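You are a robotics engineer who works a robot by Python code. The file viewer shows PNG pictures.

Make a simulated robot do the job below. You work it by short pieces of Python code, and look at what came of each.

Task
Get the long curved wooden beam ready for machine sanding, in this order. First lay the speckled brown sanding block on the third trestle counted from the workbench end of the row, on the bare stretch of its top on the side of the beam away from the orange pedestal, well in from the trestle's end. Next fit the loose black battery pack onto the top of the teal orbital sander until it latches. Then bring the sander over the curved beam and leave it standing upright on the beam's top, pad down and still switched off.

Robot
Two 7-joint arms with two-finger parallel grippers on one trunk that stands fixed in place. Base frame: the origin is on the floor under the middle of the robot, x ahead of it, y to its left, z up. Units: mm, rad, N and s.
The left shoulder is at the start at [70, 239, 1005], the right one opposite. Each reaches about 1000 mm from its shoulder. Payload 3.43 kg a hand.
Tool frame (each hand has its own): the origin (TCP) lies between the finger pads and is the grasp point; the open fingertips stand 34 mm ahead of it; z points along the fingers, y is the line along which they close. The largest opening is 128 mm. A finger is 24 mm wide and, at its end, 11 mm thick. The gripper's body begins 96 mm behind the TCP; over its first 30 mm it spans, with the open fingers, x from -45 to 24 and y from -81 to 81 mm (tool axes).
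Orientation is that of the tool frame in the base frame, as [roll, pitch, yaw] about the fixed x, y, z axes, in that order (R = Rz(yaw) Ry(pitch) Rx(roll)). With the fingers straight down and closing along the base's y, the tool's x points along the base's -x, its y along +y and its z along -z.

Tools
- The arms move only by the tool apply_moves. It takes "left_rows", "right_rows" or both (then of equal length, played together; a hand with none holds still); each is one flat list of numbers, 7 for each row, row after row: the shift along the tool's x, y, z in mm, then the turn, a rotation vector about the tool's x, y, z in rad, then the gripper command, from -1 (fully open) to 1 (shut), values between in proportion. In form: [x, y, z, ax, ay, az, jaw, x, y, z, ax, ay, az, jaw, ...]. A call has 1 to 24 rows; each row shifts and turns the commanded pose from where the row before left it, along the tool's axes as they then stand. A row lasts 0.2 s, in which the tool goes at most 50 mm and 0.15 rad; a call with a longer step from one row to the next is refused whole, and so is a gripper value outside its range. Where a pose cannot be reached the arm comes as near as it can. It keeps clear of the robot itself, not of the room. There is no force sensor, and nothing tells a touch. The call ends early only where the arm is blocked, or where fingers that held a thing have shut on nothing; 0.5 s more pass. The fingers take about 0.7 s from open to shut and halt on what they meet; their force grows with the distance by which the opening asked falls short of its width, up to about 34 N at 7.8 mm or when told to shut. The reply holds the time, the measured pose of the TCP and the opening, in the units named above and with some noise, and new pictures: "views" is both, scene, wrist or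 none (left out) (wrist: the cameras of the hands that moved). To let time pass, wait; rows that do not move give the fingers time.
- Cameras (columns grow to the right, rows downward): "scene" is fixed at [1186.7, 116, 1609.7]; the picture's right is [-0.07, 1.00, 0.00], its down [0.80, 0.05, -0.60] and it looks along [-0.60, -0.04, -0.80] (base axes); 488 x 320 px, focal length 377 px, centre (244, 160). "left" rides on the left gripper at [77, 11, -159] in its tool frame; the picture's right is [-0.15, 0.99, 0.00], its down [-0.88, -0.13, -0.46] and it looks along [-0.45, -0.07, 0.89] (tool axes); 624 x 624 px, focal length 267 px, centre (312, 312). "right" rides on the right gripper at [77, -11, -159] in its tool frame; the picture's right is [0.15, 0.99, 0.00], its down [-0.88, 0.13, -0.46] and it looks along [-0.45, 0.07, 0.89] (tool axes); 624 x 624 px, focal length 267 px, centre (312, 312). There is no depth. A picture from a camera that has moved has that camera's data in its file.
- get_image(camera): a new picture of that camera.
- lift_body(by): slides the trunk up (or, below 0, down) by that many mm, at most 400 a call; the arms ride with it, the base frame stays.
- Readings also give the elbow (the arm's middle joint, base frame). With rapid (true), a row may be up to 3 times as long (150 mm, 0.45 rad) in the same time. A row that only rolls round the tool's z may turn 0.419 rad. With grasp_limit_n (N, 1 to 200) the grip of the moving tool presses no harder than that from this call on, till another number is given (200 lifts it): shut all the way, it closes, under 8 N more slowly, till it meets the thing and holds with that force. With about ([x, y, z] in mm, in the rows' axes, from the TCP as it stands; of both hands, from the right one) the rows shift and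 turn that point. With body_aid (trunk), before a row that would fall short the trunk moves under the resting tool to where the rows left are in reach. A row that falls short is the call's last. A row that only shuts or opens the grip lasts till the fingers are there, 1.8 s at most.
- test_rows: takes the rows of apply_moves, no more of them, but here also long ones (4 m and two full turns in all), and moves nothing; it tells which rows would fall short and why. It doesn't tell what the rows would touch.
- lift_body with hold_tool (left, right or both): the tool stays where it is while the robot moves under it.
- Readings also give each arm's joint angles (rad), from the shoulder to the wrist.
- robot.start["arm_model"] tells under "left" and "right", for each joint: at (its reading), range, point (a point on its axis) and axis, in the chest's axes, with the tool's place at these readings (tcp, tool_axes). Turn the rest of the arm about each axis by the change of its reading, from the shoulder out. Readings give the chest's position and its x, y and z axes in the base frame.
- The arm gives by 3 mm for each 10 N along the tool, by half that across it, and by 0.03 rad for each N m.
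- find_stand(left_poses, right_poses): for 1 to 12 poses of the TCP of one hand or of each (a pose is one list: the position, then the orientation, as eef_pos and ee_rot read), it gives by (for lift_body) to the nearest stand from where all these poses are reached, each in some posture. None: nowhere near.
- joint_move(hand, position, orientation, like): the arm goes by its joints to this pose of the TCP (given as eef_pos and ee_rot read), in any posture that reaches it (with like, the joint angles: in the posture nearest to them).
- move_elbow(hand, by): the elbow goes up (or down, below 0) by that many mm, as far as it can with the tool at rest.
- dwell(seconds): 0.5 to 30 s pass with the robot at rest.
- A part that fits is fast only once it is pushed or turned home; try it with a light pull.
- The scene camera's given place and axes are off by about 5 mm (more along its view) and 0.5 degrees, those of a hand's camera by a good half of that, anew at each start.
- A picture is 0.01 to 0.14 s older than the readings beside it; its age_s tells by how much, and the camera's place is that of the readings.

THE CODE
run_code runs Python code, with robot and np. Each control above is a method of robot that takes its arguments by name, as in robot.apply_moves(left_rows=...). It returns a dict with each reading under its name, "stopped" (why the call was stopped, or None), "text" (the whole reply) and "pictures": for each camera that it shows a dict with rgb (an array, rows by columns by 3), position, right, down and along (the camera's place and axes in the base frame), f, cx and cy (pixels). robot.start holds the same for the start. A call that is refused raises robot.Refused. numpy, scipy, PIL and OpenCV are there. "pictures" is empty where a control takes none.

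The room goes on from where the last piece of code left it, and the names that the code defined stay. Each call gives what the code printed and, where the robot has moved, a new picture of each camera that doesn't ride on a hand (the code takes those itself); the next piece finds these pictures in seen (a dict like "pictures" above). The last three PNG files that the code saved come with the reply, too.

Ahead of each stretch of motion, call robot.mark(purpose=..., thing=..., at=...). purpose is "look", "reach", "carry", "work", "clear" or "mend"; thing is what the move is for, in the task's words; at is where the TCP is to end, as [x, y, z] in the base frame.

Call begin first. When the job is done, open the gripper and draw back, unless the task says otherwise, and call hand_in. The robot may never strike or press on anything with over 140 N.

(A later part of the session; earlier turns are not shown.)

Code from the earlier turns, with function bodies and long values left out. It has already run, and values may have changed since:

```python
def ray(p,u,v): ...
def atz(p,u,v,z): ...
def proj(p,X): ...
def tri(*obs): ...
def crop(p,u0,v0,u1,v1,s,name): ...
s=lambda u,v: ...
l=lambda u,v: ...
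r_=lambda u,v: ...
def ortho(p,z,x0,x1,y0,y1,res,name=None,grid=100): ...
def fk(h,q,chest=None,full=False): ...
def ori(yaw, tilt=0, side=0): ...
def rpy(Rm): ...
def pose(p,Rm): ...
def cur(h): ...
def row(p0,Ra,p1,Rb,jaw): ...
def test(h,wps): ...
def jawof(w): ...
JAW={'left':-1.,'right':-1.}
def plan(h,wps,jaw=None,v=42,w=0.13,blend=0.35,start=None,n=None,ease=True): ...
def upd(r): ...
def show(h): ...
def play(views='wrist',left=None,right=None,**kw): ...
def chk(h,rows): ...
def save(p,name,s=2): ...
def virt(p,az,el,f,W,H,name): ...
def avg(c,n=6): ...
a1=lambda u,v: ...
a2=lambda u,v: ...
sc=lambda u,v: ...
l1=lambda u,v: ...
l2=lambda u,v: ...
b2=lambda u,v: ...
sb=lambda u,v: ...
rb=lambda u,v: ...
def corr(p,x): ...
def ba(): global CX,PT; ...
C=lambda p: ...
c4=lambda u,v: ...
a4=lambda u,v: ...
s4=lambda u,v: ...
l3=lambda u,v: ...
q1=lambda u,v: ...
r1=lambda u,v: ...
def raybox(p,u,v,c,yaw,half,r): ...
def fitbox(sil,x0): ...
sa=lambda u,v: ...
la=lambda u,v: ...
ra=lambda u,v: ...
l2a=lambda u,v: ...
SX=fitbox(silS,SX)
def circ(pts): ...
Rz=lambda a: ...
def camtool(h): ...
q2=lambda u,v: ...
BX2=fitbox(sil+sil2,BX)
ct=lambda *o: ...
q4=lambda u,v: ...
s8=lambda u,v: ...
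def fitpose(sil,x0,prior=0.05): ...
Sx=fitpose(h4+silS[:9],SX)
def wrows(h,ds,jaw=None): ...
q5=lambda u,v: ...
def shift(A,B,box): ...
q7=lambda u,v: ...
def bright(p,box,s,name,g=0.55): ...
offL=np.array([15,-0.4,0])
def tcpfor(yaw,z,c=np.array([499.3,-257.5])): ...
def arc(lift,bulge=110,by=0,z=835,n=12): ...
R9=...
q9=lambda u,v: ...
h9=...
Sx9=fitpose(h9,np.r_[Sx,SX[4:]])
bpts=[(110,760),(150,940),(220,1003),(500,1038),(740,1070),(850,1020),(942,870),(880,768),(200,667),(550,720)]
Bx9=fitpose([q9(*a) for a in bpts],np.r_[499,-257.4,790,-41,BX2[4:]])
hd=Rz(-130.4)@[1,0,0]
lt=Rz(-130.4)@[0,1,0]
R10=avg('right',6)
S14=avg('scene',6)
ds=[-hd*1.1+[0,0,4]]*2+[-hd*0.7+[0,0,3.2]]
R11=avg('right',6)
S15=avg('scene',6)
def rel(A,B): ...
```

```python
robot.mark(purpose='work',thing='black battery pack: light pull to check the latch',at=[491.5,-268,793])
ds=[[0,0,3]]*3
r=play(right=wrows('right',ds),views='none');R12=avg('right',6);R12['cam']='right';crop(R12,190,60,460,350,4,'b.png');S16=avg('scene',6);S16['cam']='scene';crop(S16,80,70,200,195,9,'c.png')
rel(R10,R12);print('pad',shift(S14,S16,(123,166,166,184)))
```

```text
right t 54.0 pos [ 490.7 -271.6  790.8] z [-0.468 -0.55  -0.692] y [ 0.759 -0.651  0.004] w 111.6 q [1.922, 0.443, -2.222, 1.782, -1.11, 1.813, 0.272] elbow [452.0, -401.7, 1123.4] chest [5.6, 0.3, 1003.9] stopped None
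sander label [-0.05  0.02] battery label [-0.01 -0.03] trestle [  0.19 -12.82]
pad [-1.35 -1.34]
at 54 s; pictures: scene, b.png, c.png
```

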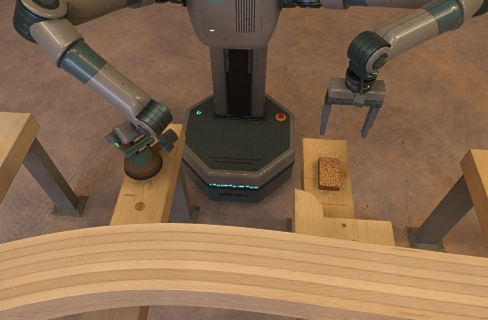

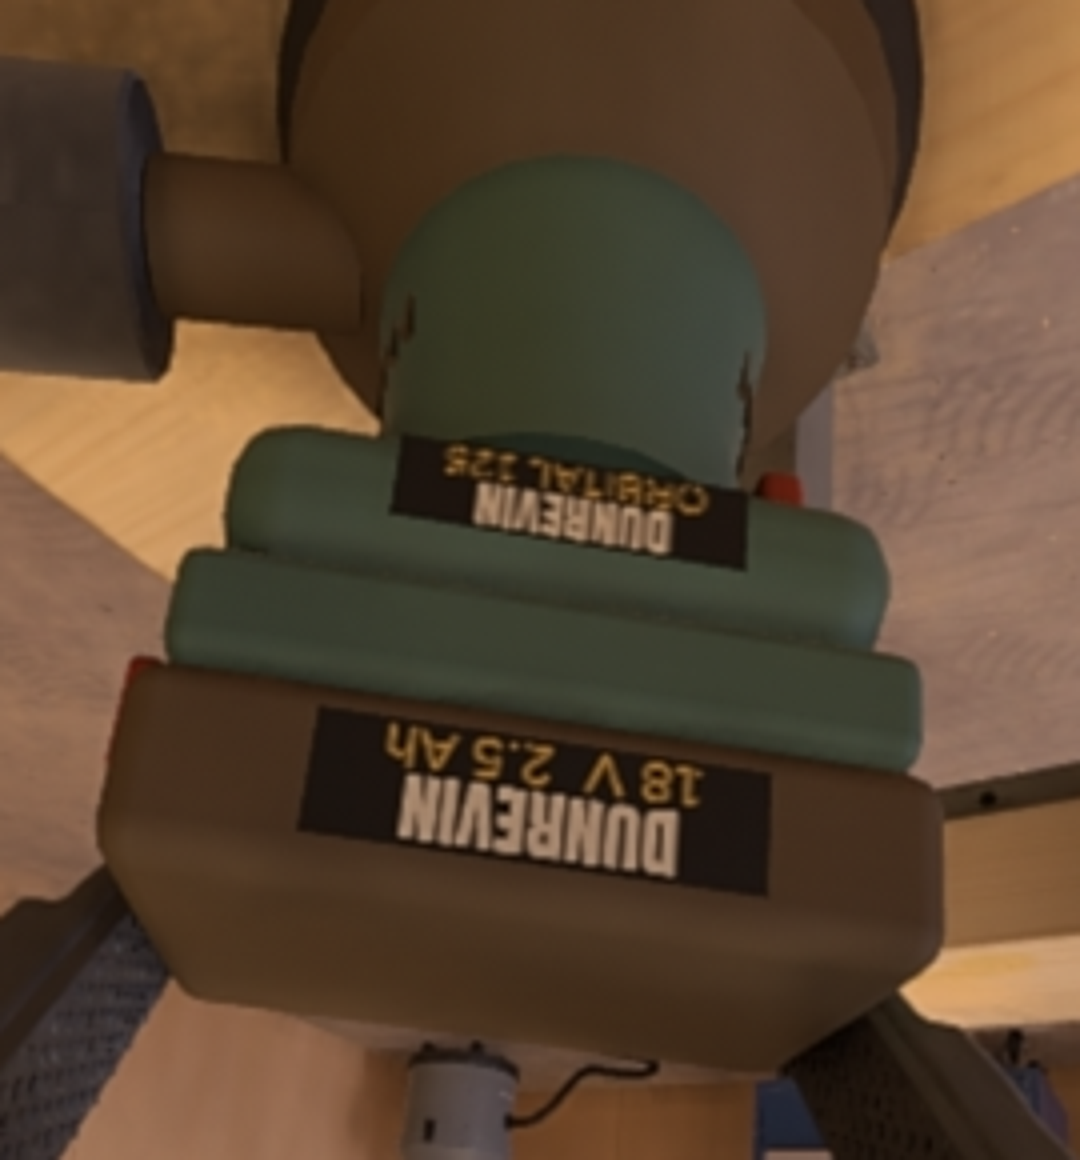

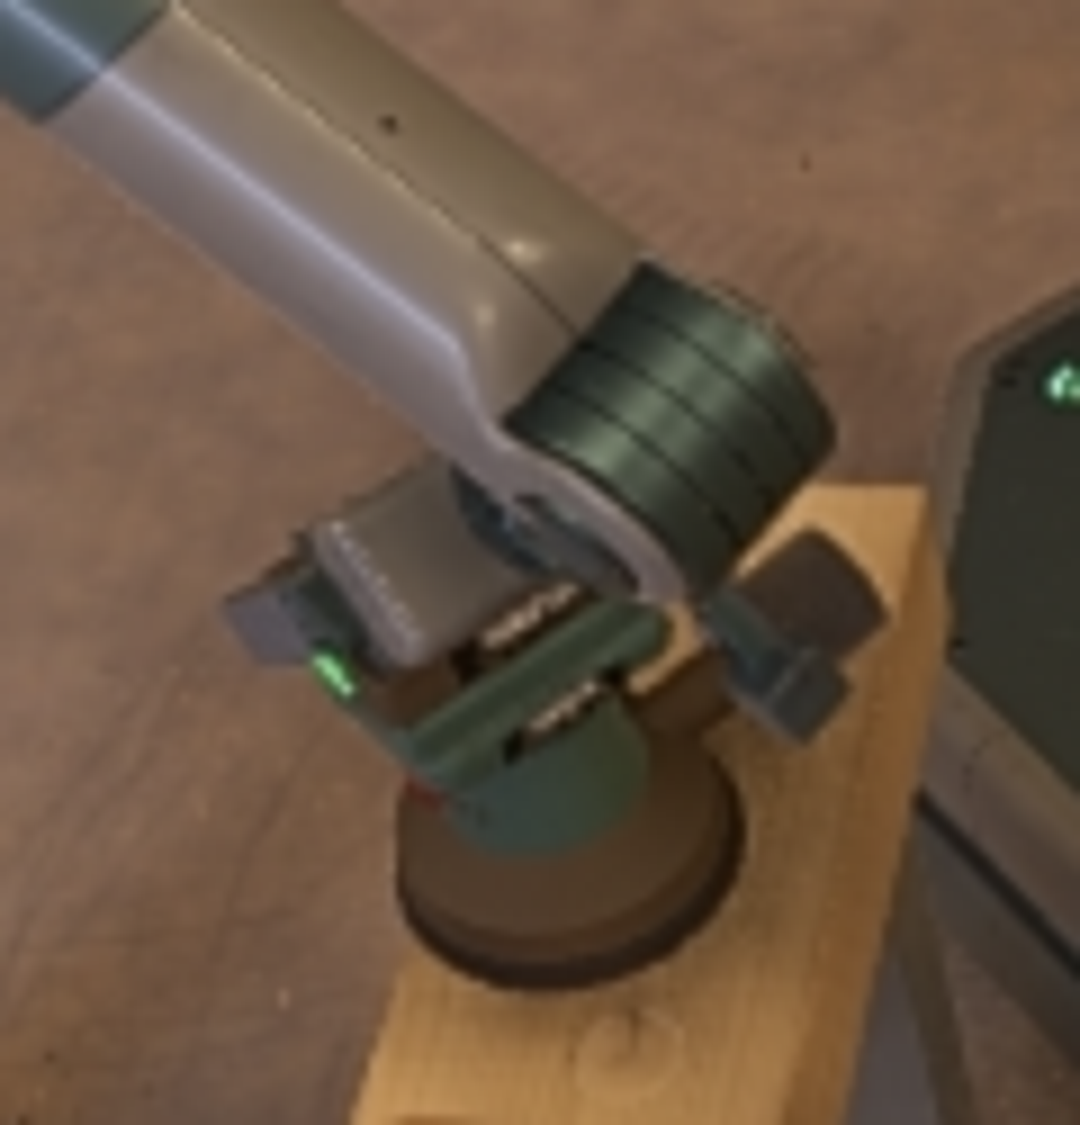

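```python
p0,Ra=cur('right');Ra=ori(-130.5,46);p0=np.array([490.7,-271.0,791.])
cE=np.array([871.,-100]);c0=(p0-Rz(-130.5)@offL)[:2]
sm=lambda t:(lambda t:t*t*(3-2*t))(np.clip(t,0,1))
wt=np.ones(24);wt[:3]=[.25,.55,.85];wt[-4:]=[.85,.6,.35,.12];uy=np.cumsum(wt)/wt.sum()
rows=[];p,Rm=p0,Ra
for k in range(24):
    u=(k+1)/24;y=-130.5+(130.5-3)*uy[k]
    c=c0+(cE-c0)*np.array([sm((u-0.12)/0.85),sm((u-0.25)/0.72)]);z=791+(1035-791)*sm(u/0.6)-30*sm((u-0.75)/0.25)
    q=tcpfor(y,z,c);Rq=ori(y,46);rows.append(row(p,Rm,q,Rq,1));p,Rm=q,Rq
    print(k,c.round(),round(z-168),round(y),round(np.linalg.norm(rows[-1][:3])))
print(chk('right',rows))
if 'every' in chk('right',rows):
    robot.mark(purpose='carry',thing='teal orbital sander',at=[float(q[0]),float(q[1]),983])
    r=play(right=rows,views='none');R13=avg('right',6);R13['cam']='right';save(R13,'a.png');S17=avg('scene',6);S17['cam']='scene';save(S17,'c.png',3)
    print(shift(R10,R13,(288,166,380,200)),shift(R10,R13,(262,235,390,290)))
```

```text
0 [ 501. -260.] 626 -129 3
1 [ 501. -260.] 636 -126 9
2 [ 501. -260.] 650 -120 15
3 [ 504. -260.] 669 -114 19
4 [ 512. -260.] 691 -108 24
5 [ 524. -260.] 715 -102 28
6 [ 540. -258.] 740 -95 31
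7 [ 559. -254.] 765 -89 33
8 [ 581. -247.] 790 -83 35
9 [ 605. -238.] 813 -77 35
10 [ 630. -227.] 833 -71 35
11 [ 657. -215.] 849 -64 35
12 [ 684. -202.] 861 -58 34
13 [ 711. -189.] 866 -52 33
14 [ 738. -175.] 867 -46 32
15 [ 763. -161.] 867 -40 31
16 [ 787. -148.] 867 -33 29
17 [ 809. -136.] 867 -27 27
18 [ 829. -125.] 865 -21 24
19 [ 845. -115.] 859 -15 21
20 [ 858. -108.] 852 -10 17
21 [ 867. -103.] 845 -6 13
22 [ 871. -100.] 839 -4 7
23 [ 871. -100.] 837 -3 2
every row is in reach
right t 59.4 pos [ 887.6 -100.5 1006. ] z [ 0.719 -0.034 -0.695] y [0.053 0.999 0.006] w 111.6 q [2.002, 0.257, -1.923, 1.152, -1.78, 1.054, -2.072] elbow [456.9, -318.8, 1169.9] chest [6.1, 0.8, 1004.9] stopped None
[-0.19 -0.36] [ 0.06 -0.59]
at 59 s; pictures: scene, a.png, c.png
```

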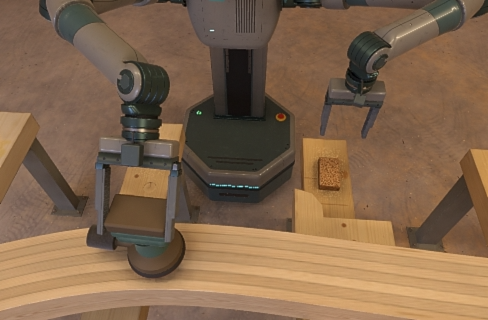

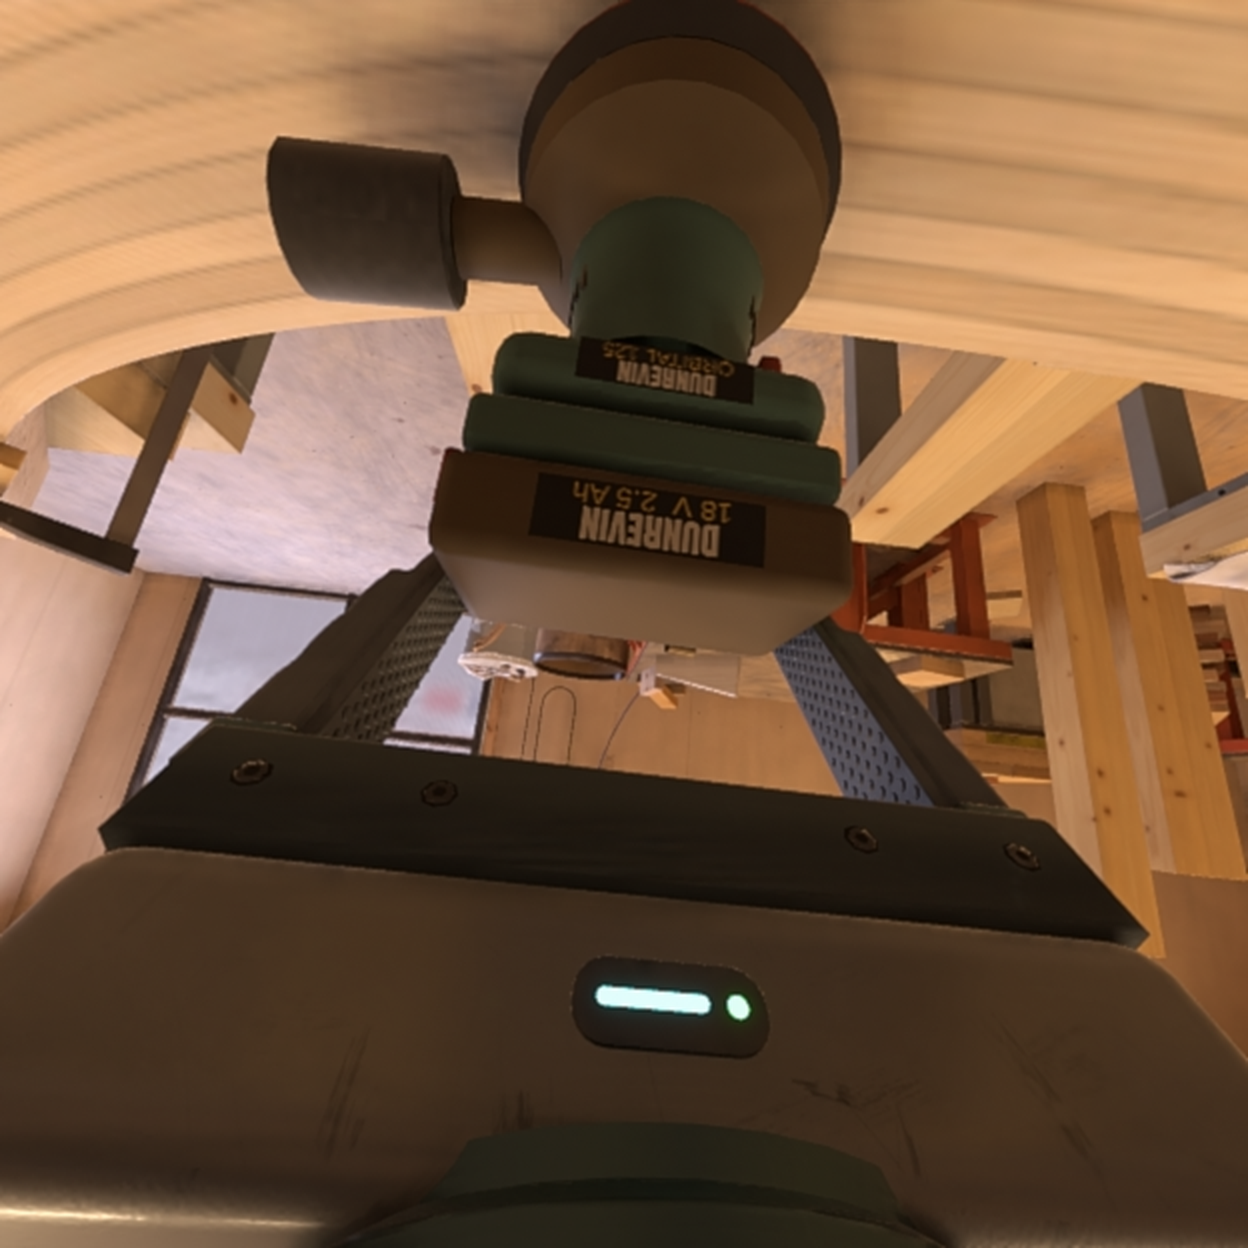

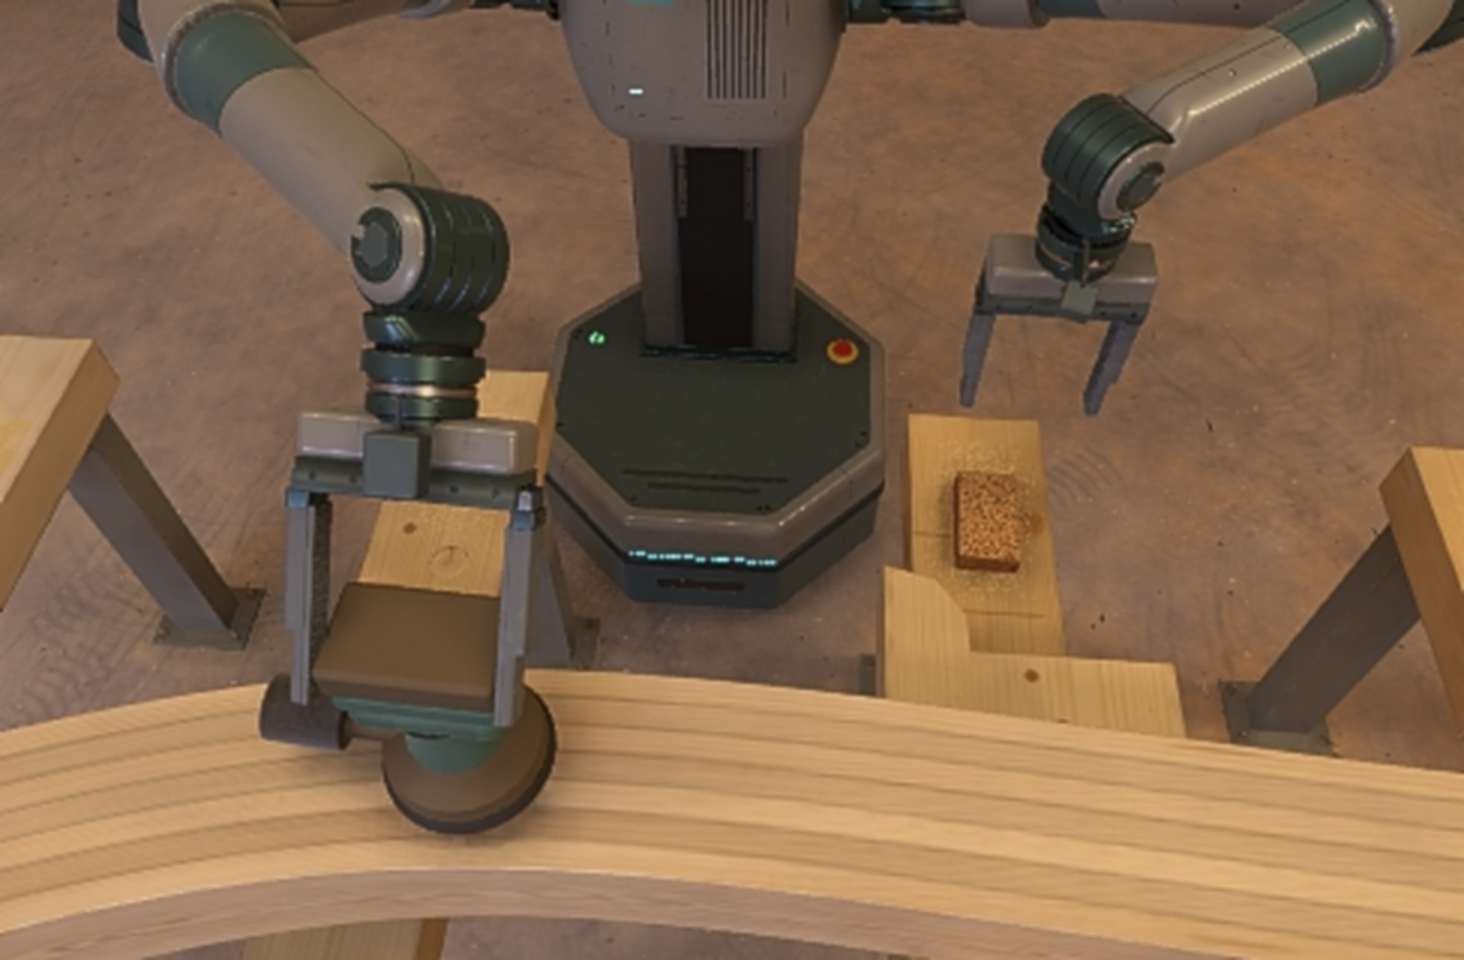

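```python
robot.mark(purpose='carry',thing='teal orbital sander',at=[886,-100.5,983])
ds=[[-0.5,0,-5],[-0.5,0,-7],[0,0,-6],[0,0,-4],[0,0,-2.7],[0,0,-2]]
r=play(right=wrows('right',ds),views='none');R14=avg('right',6);R14['cam']='right';save(R14,'a.png');S18=avg('scene',6);S18['cam']='scene';crop(S18,70,170,210,310,8,'c.png')
print(shift(R13,R14,(288,166,380,200)),shift(R13,R14,(262,235,390,290)))
print(shift(S17,S18,(108,200,160,245)),proj(C(S18),[895,-100,983])-proj(C(S18),[896,-100,1006]),proj(C(S18),[895,-100,979.3])-proj(C(S18),[896,-100,1006]))
```

```text
right t 61.7 pos [ 884.9 -100.7  982.6] z [ 0.716 -0.038 -0.697] y [0.053 0.999 0.   ] w 111.6 q [1.979, 0.265, -1.939, 1.19, -1.815, 1.042, -2.03] elbow [461.7, -321.8, 1161.6] chest [6.0, 0.7, 1004.9] stopped None
[-0.05 -0.01] [ 0.01 -0.05]
[3.82 4.58] [3.081 5.31 ] [3.54  6.217]
at 62 s; pictures: scene, a.png, c.png
```

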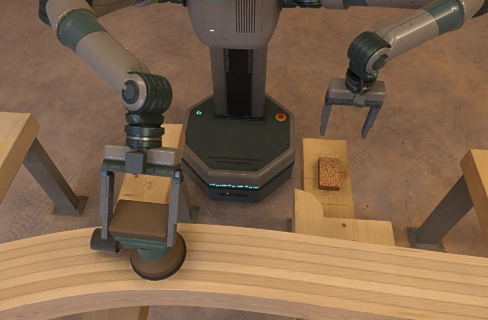

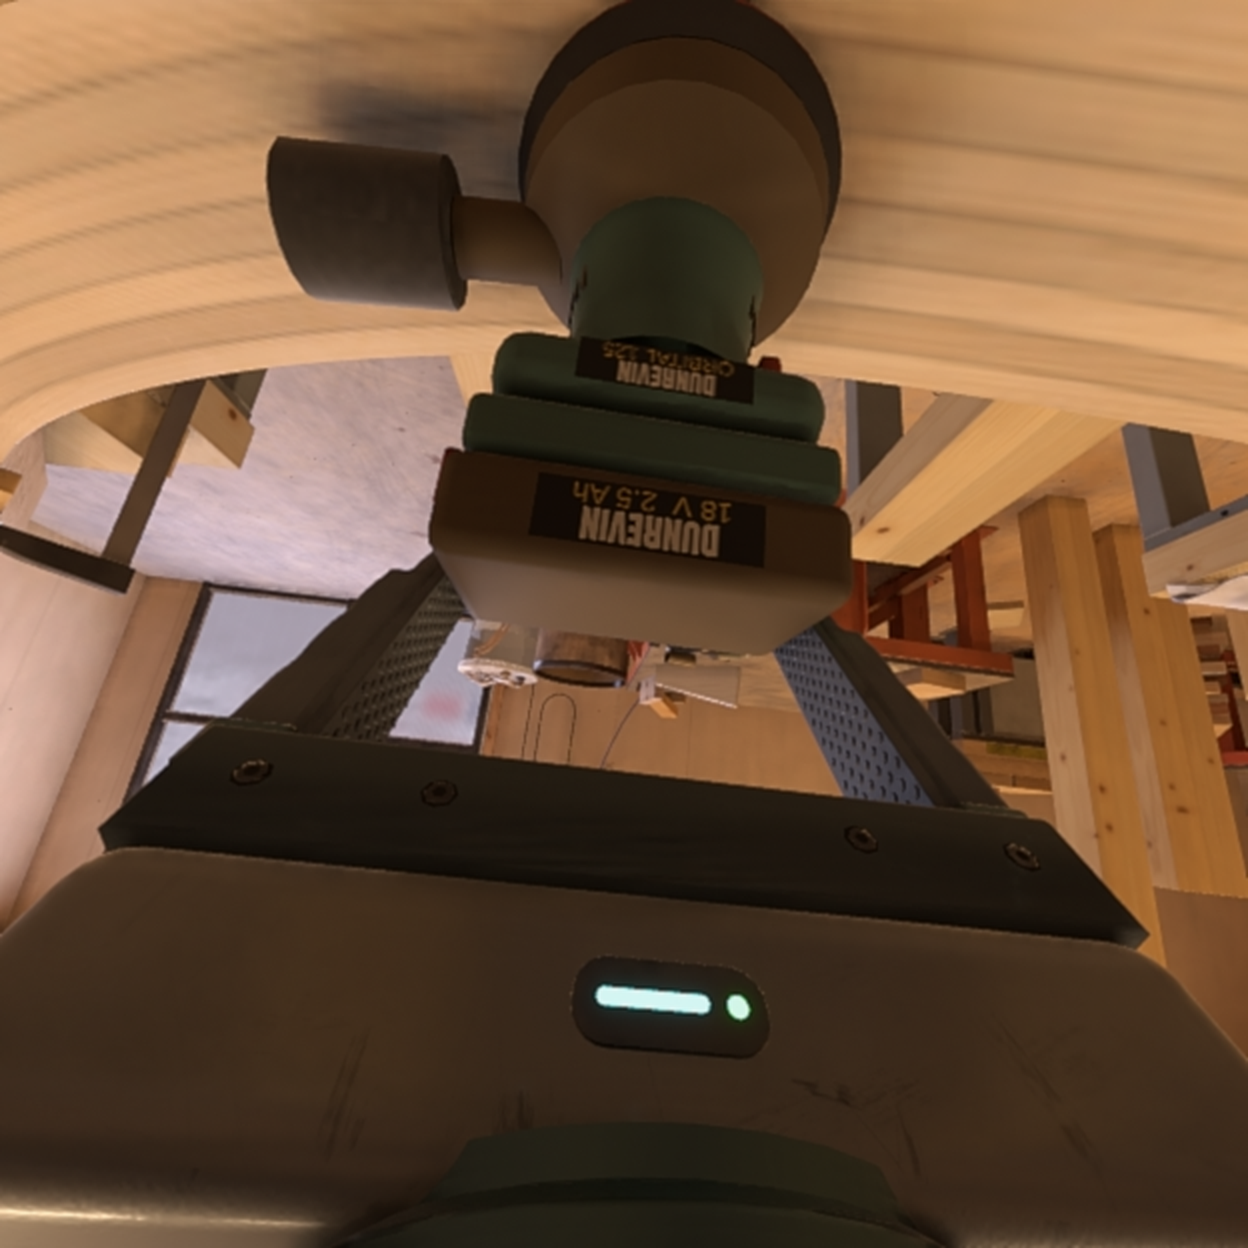

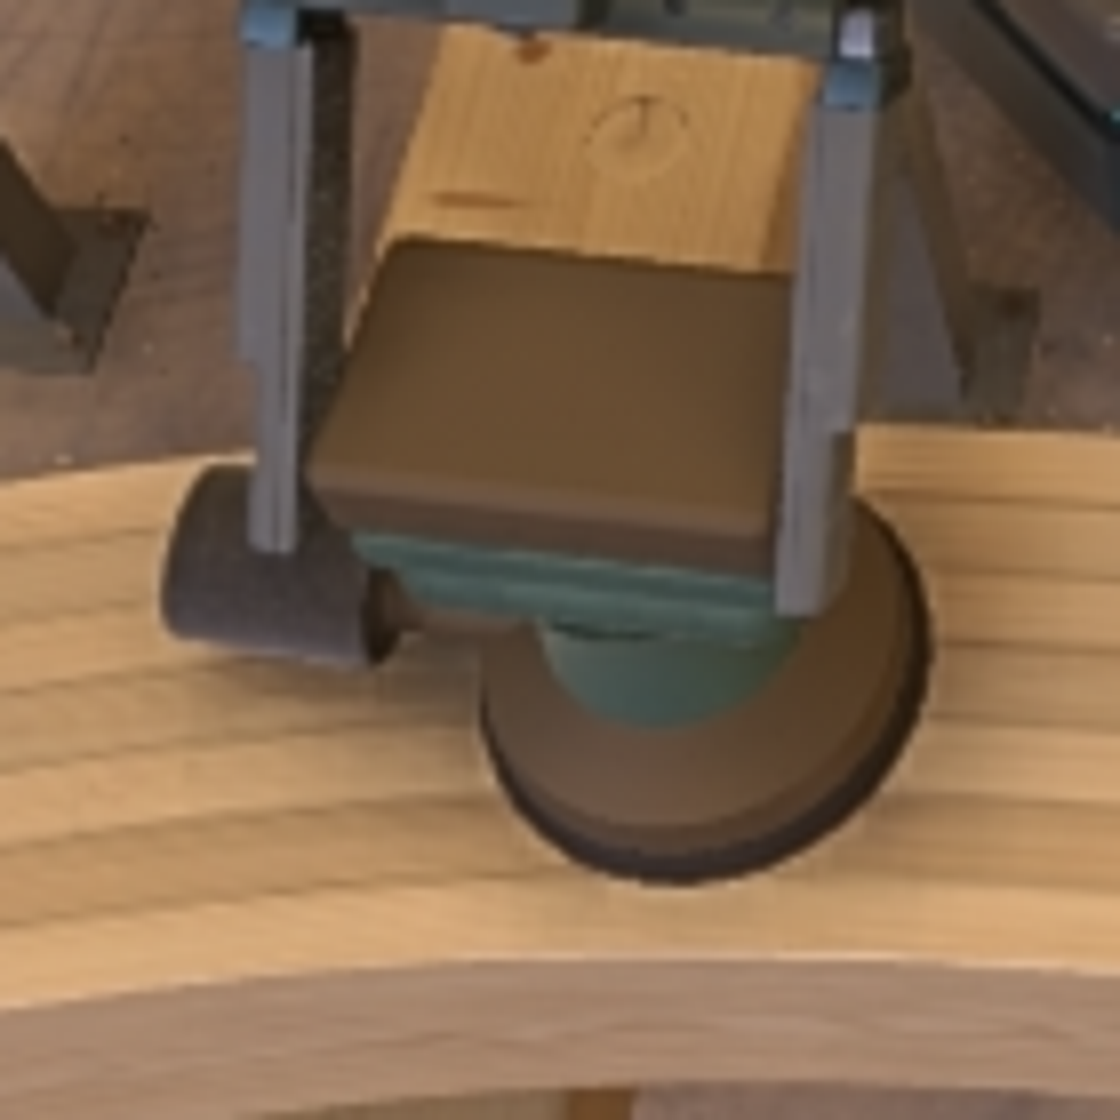

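```python
p,Rm=cur('right');pe=p-150*Rm[:,2]
robot.mark(purpose='clear',thing='teal orbital sander',at=[float(x) for x in pe])
JAW['right']=-1.
rows=[[0,0,0,0,0,0,-1]]+plan('right',[(pe,Rm)],v=30);print(chk('right',rows))
r=play(right=rows,views='none');R15=avg('right',6);R15['cam']='right';q=C(R15);q['rgb']=(np.clip(q['rgb']/255*1.2,0,1)**0.8*255).astype(np.uint8);virt(q,-3,-42,1100,1000,900,'a.png')
S19=avg('scene',6);S19['cam']='scene';save(S19,'c.png',3)
print('pad shift',shift(S18,S19,(128,255,190,285)))
Lx=avg('left');Lx['cam']='left';ortho(C(Lx),630,300,720,180,480,0.6,'b.png',50)
```

```text
every row is in reach
right t 64.5 pos [ 778.2  -94.9 1086.7] z [ 0.717 -0.04  -0.696] y [ 0.054  0.999 -0.002] w 127.7 q [2.206, 0.363, -1.895, 1.499, -1.728, 1.215, -1.909] elbow [404.5, -359.9, 1239.5] chest [4.1, 1.3, 1004.4] stopped None
pad shift [0.1  0.29]
at 64 s; pictures: scene, a.png, c.png, b.png
```

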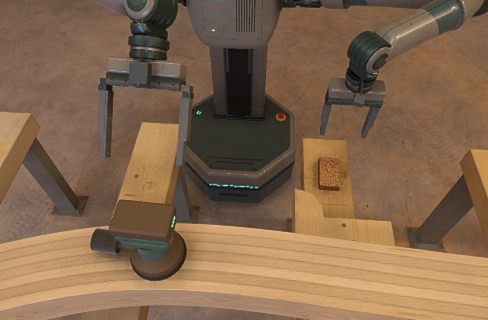

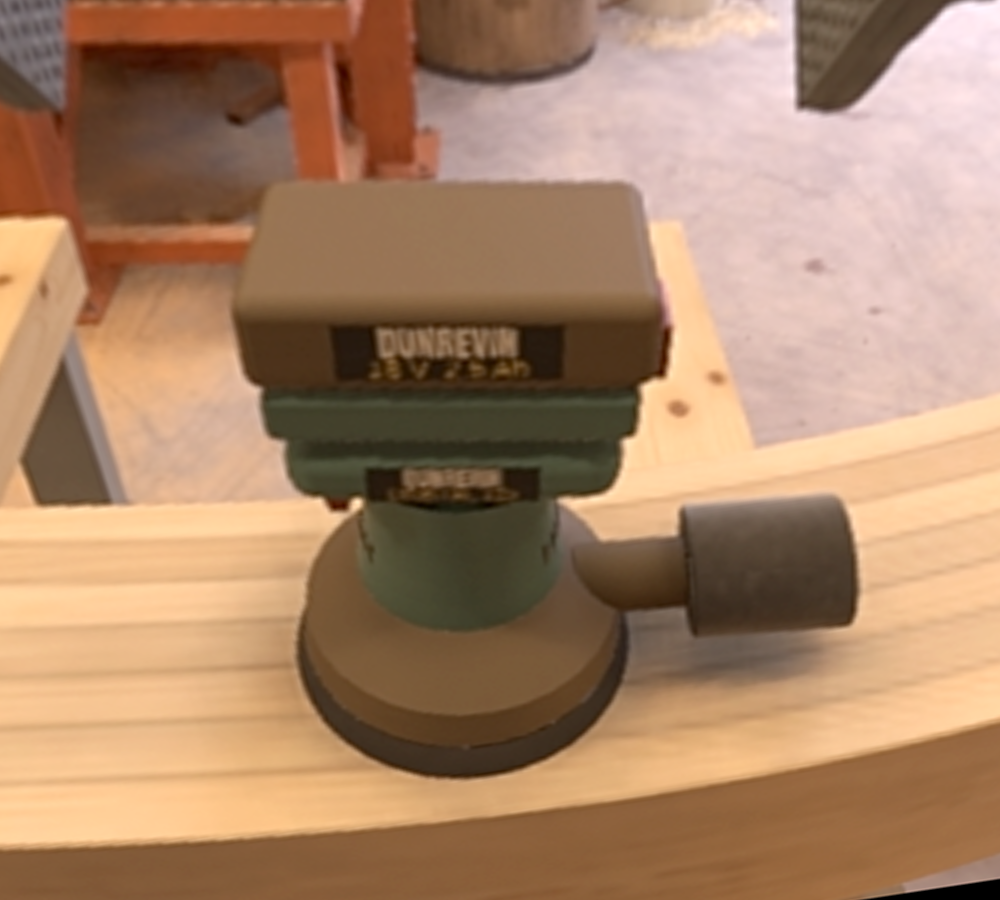

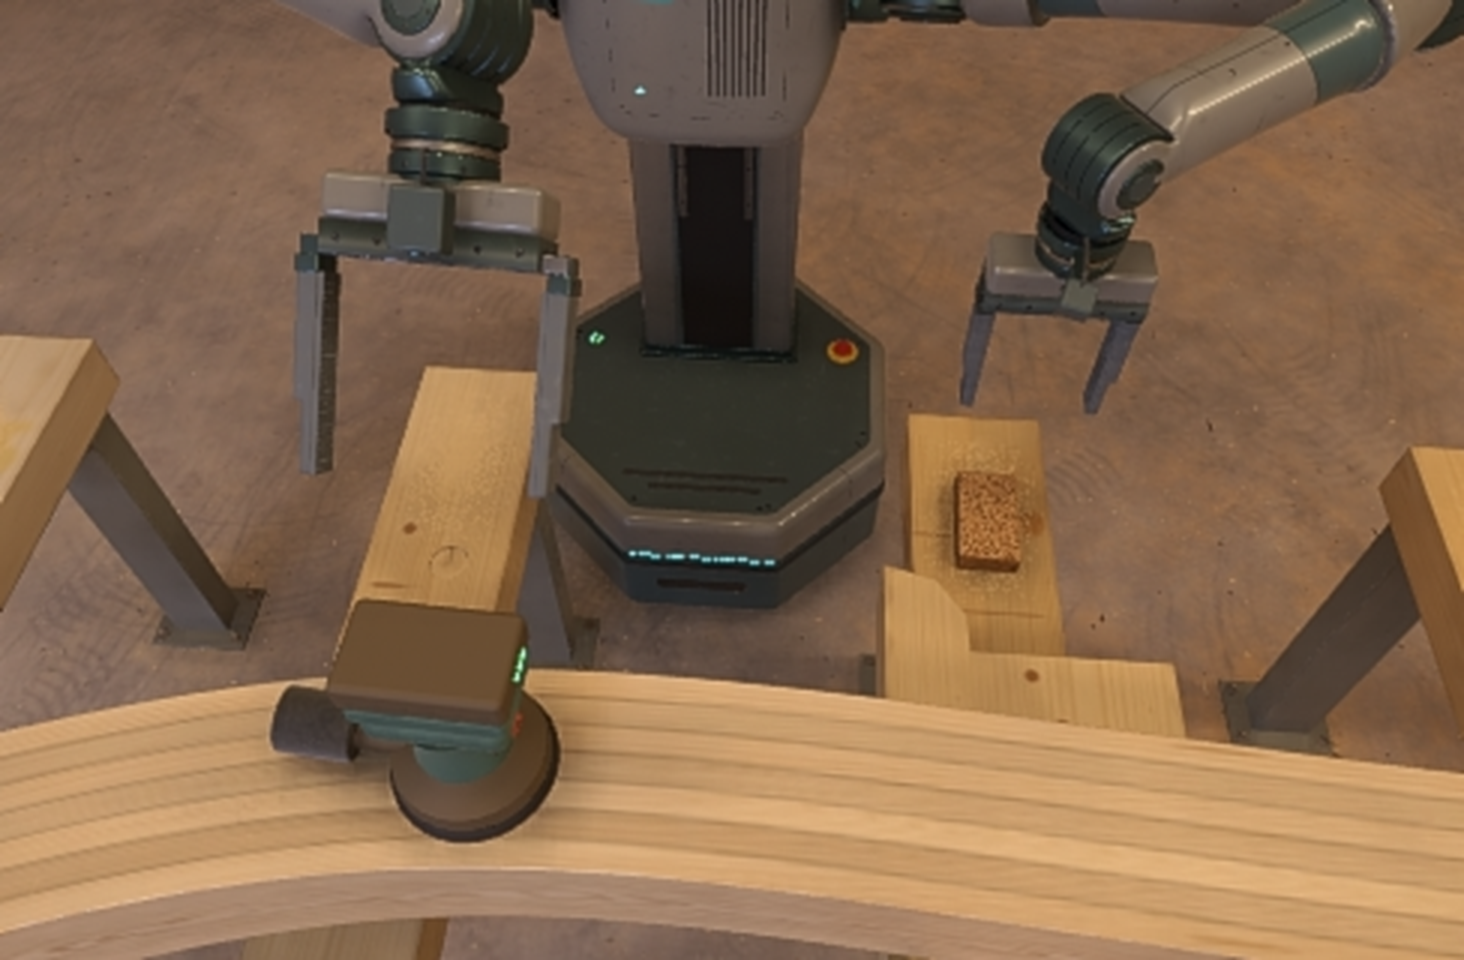

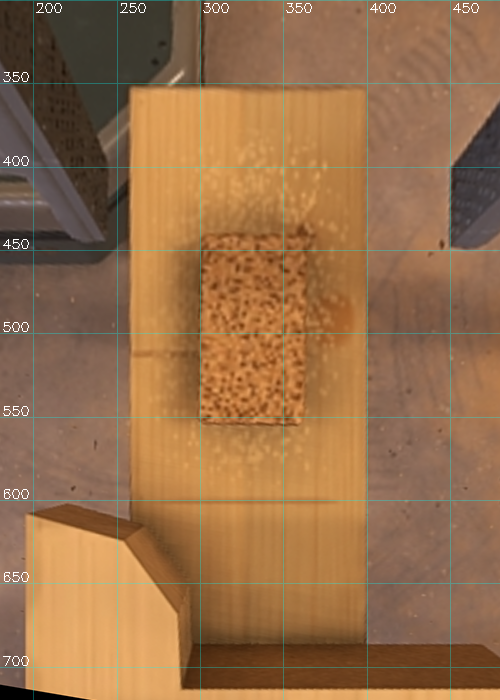

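Request:
hand_in()

```text
Handed in.
```

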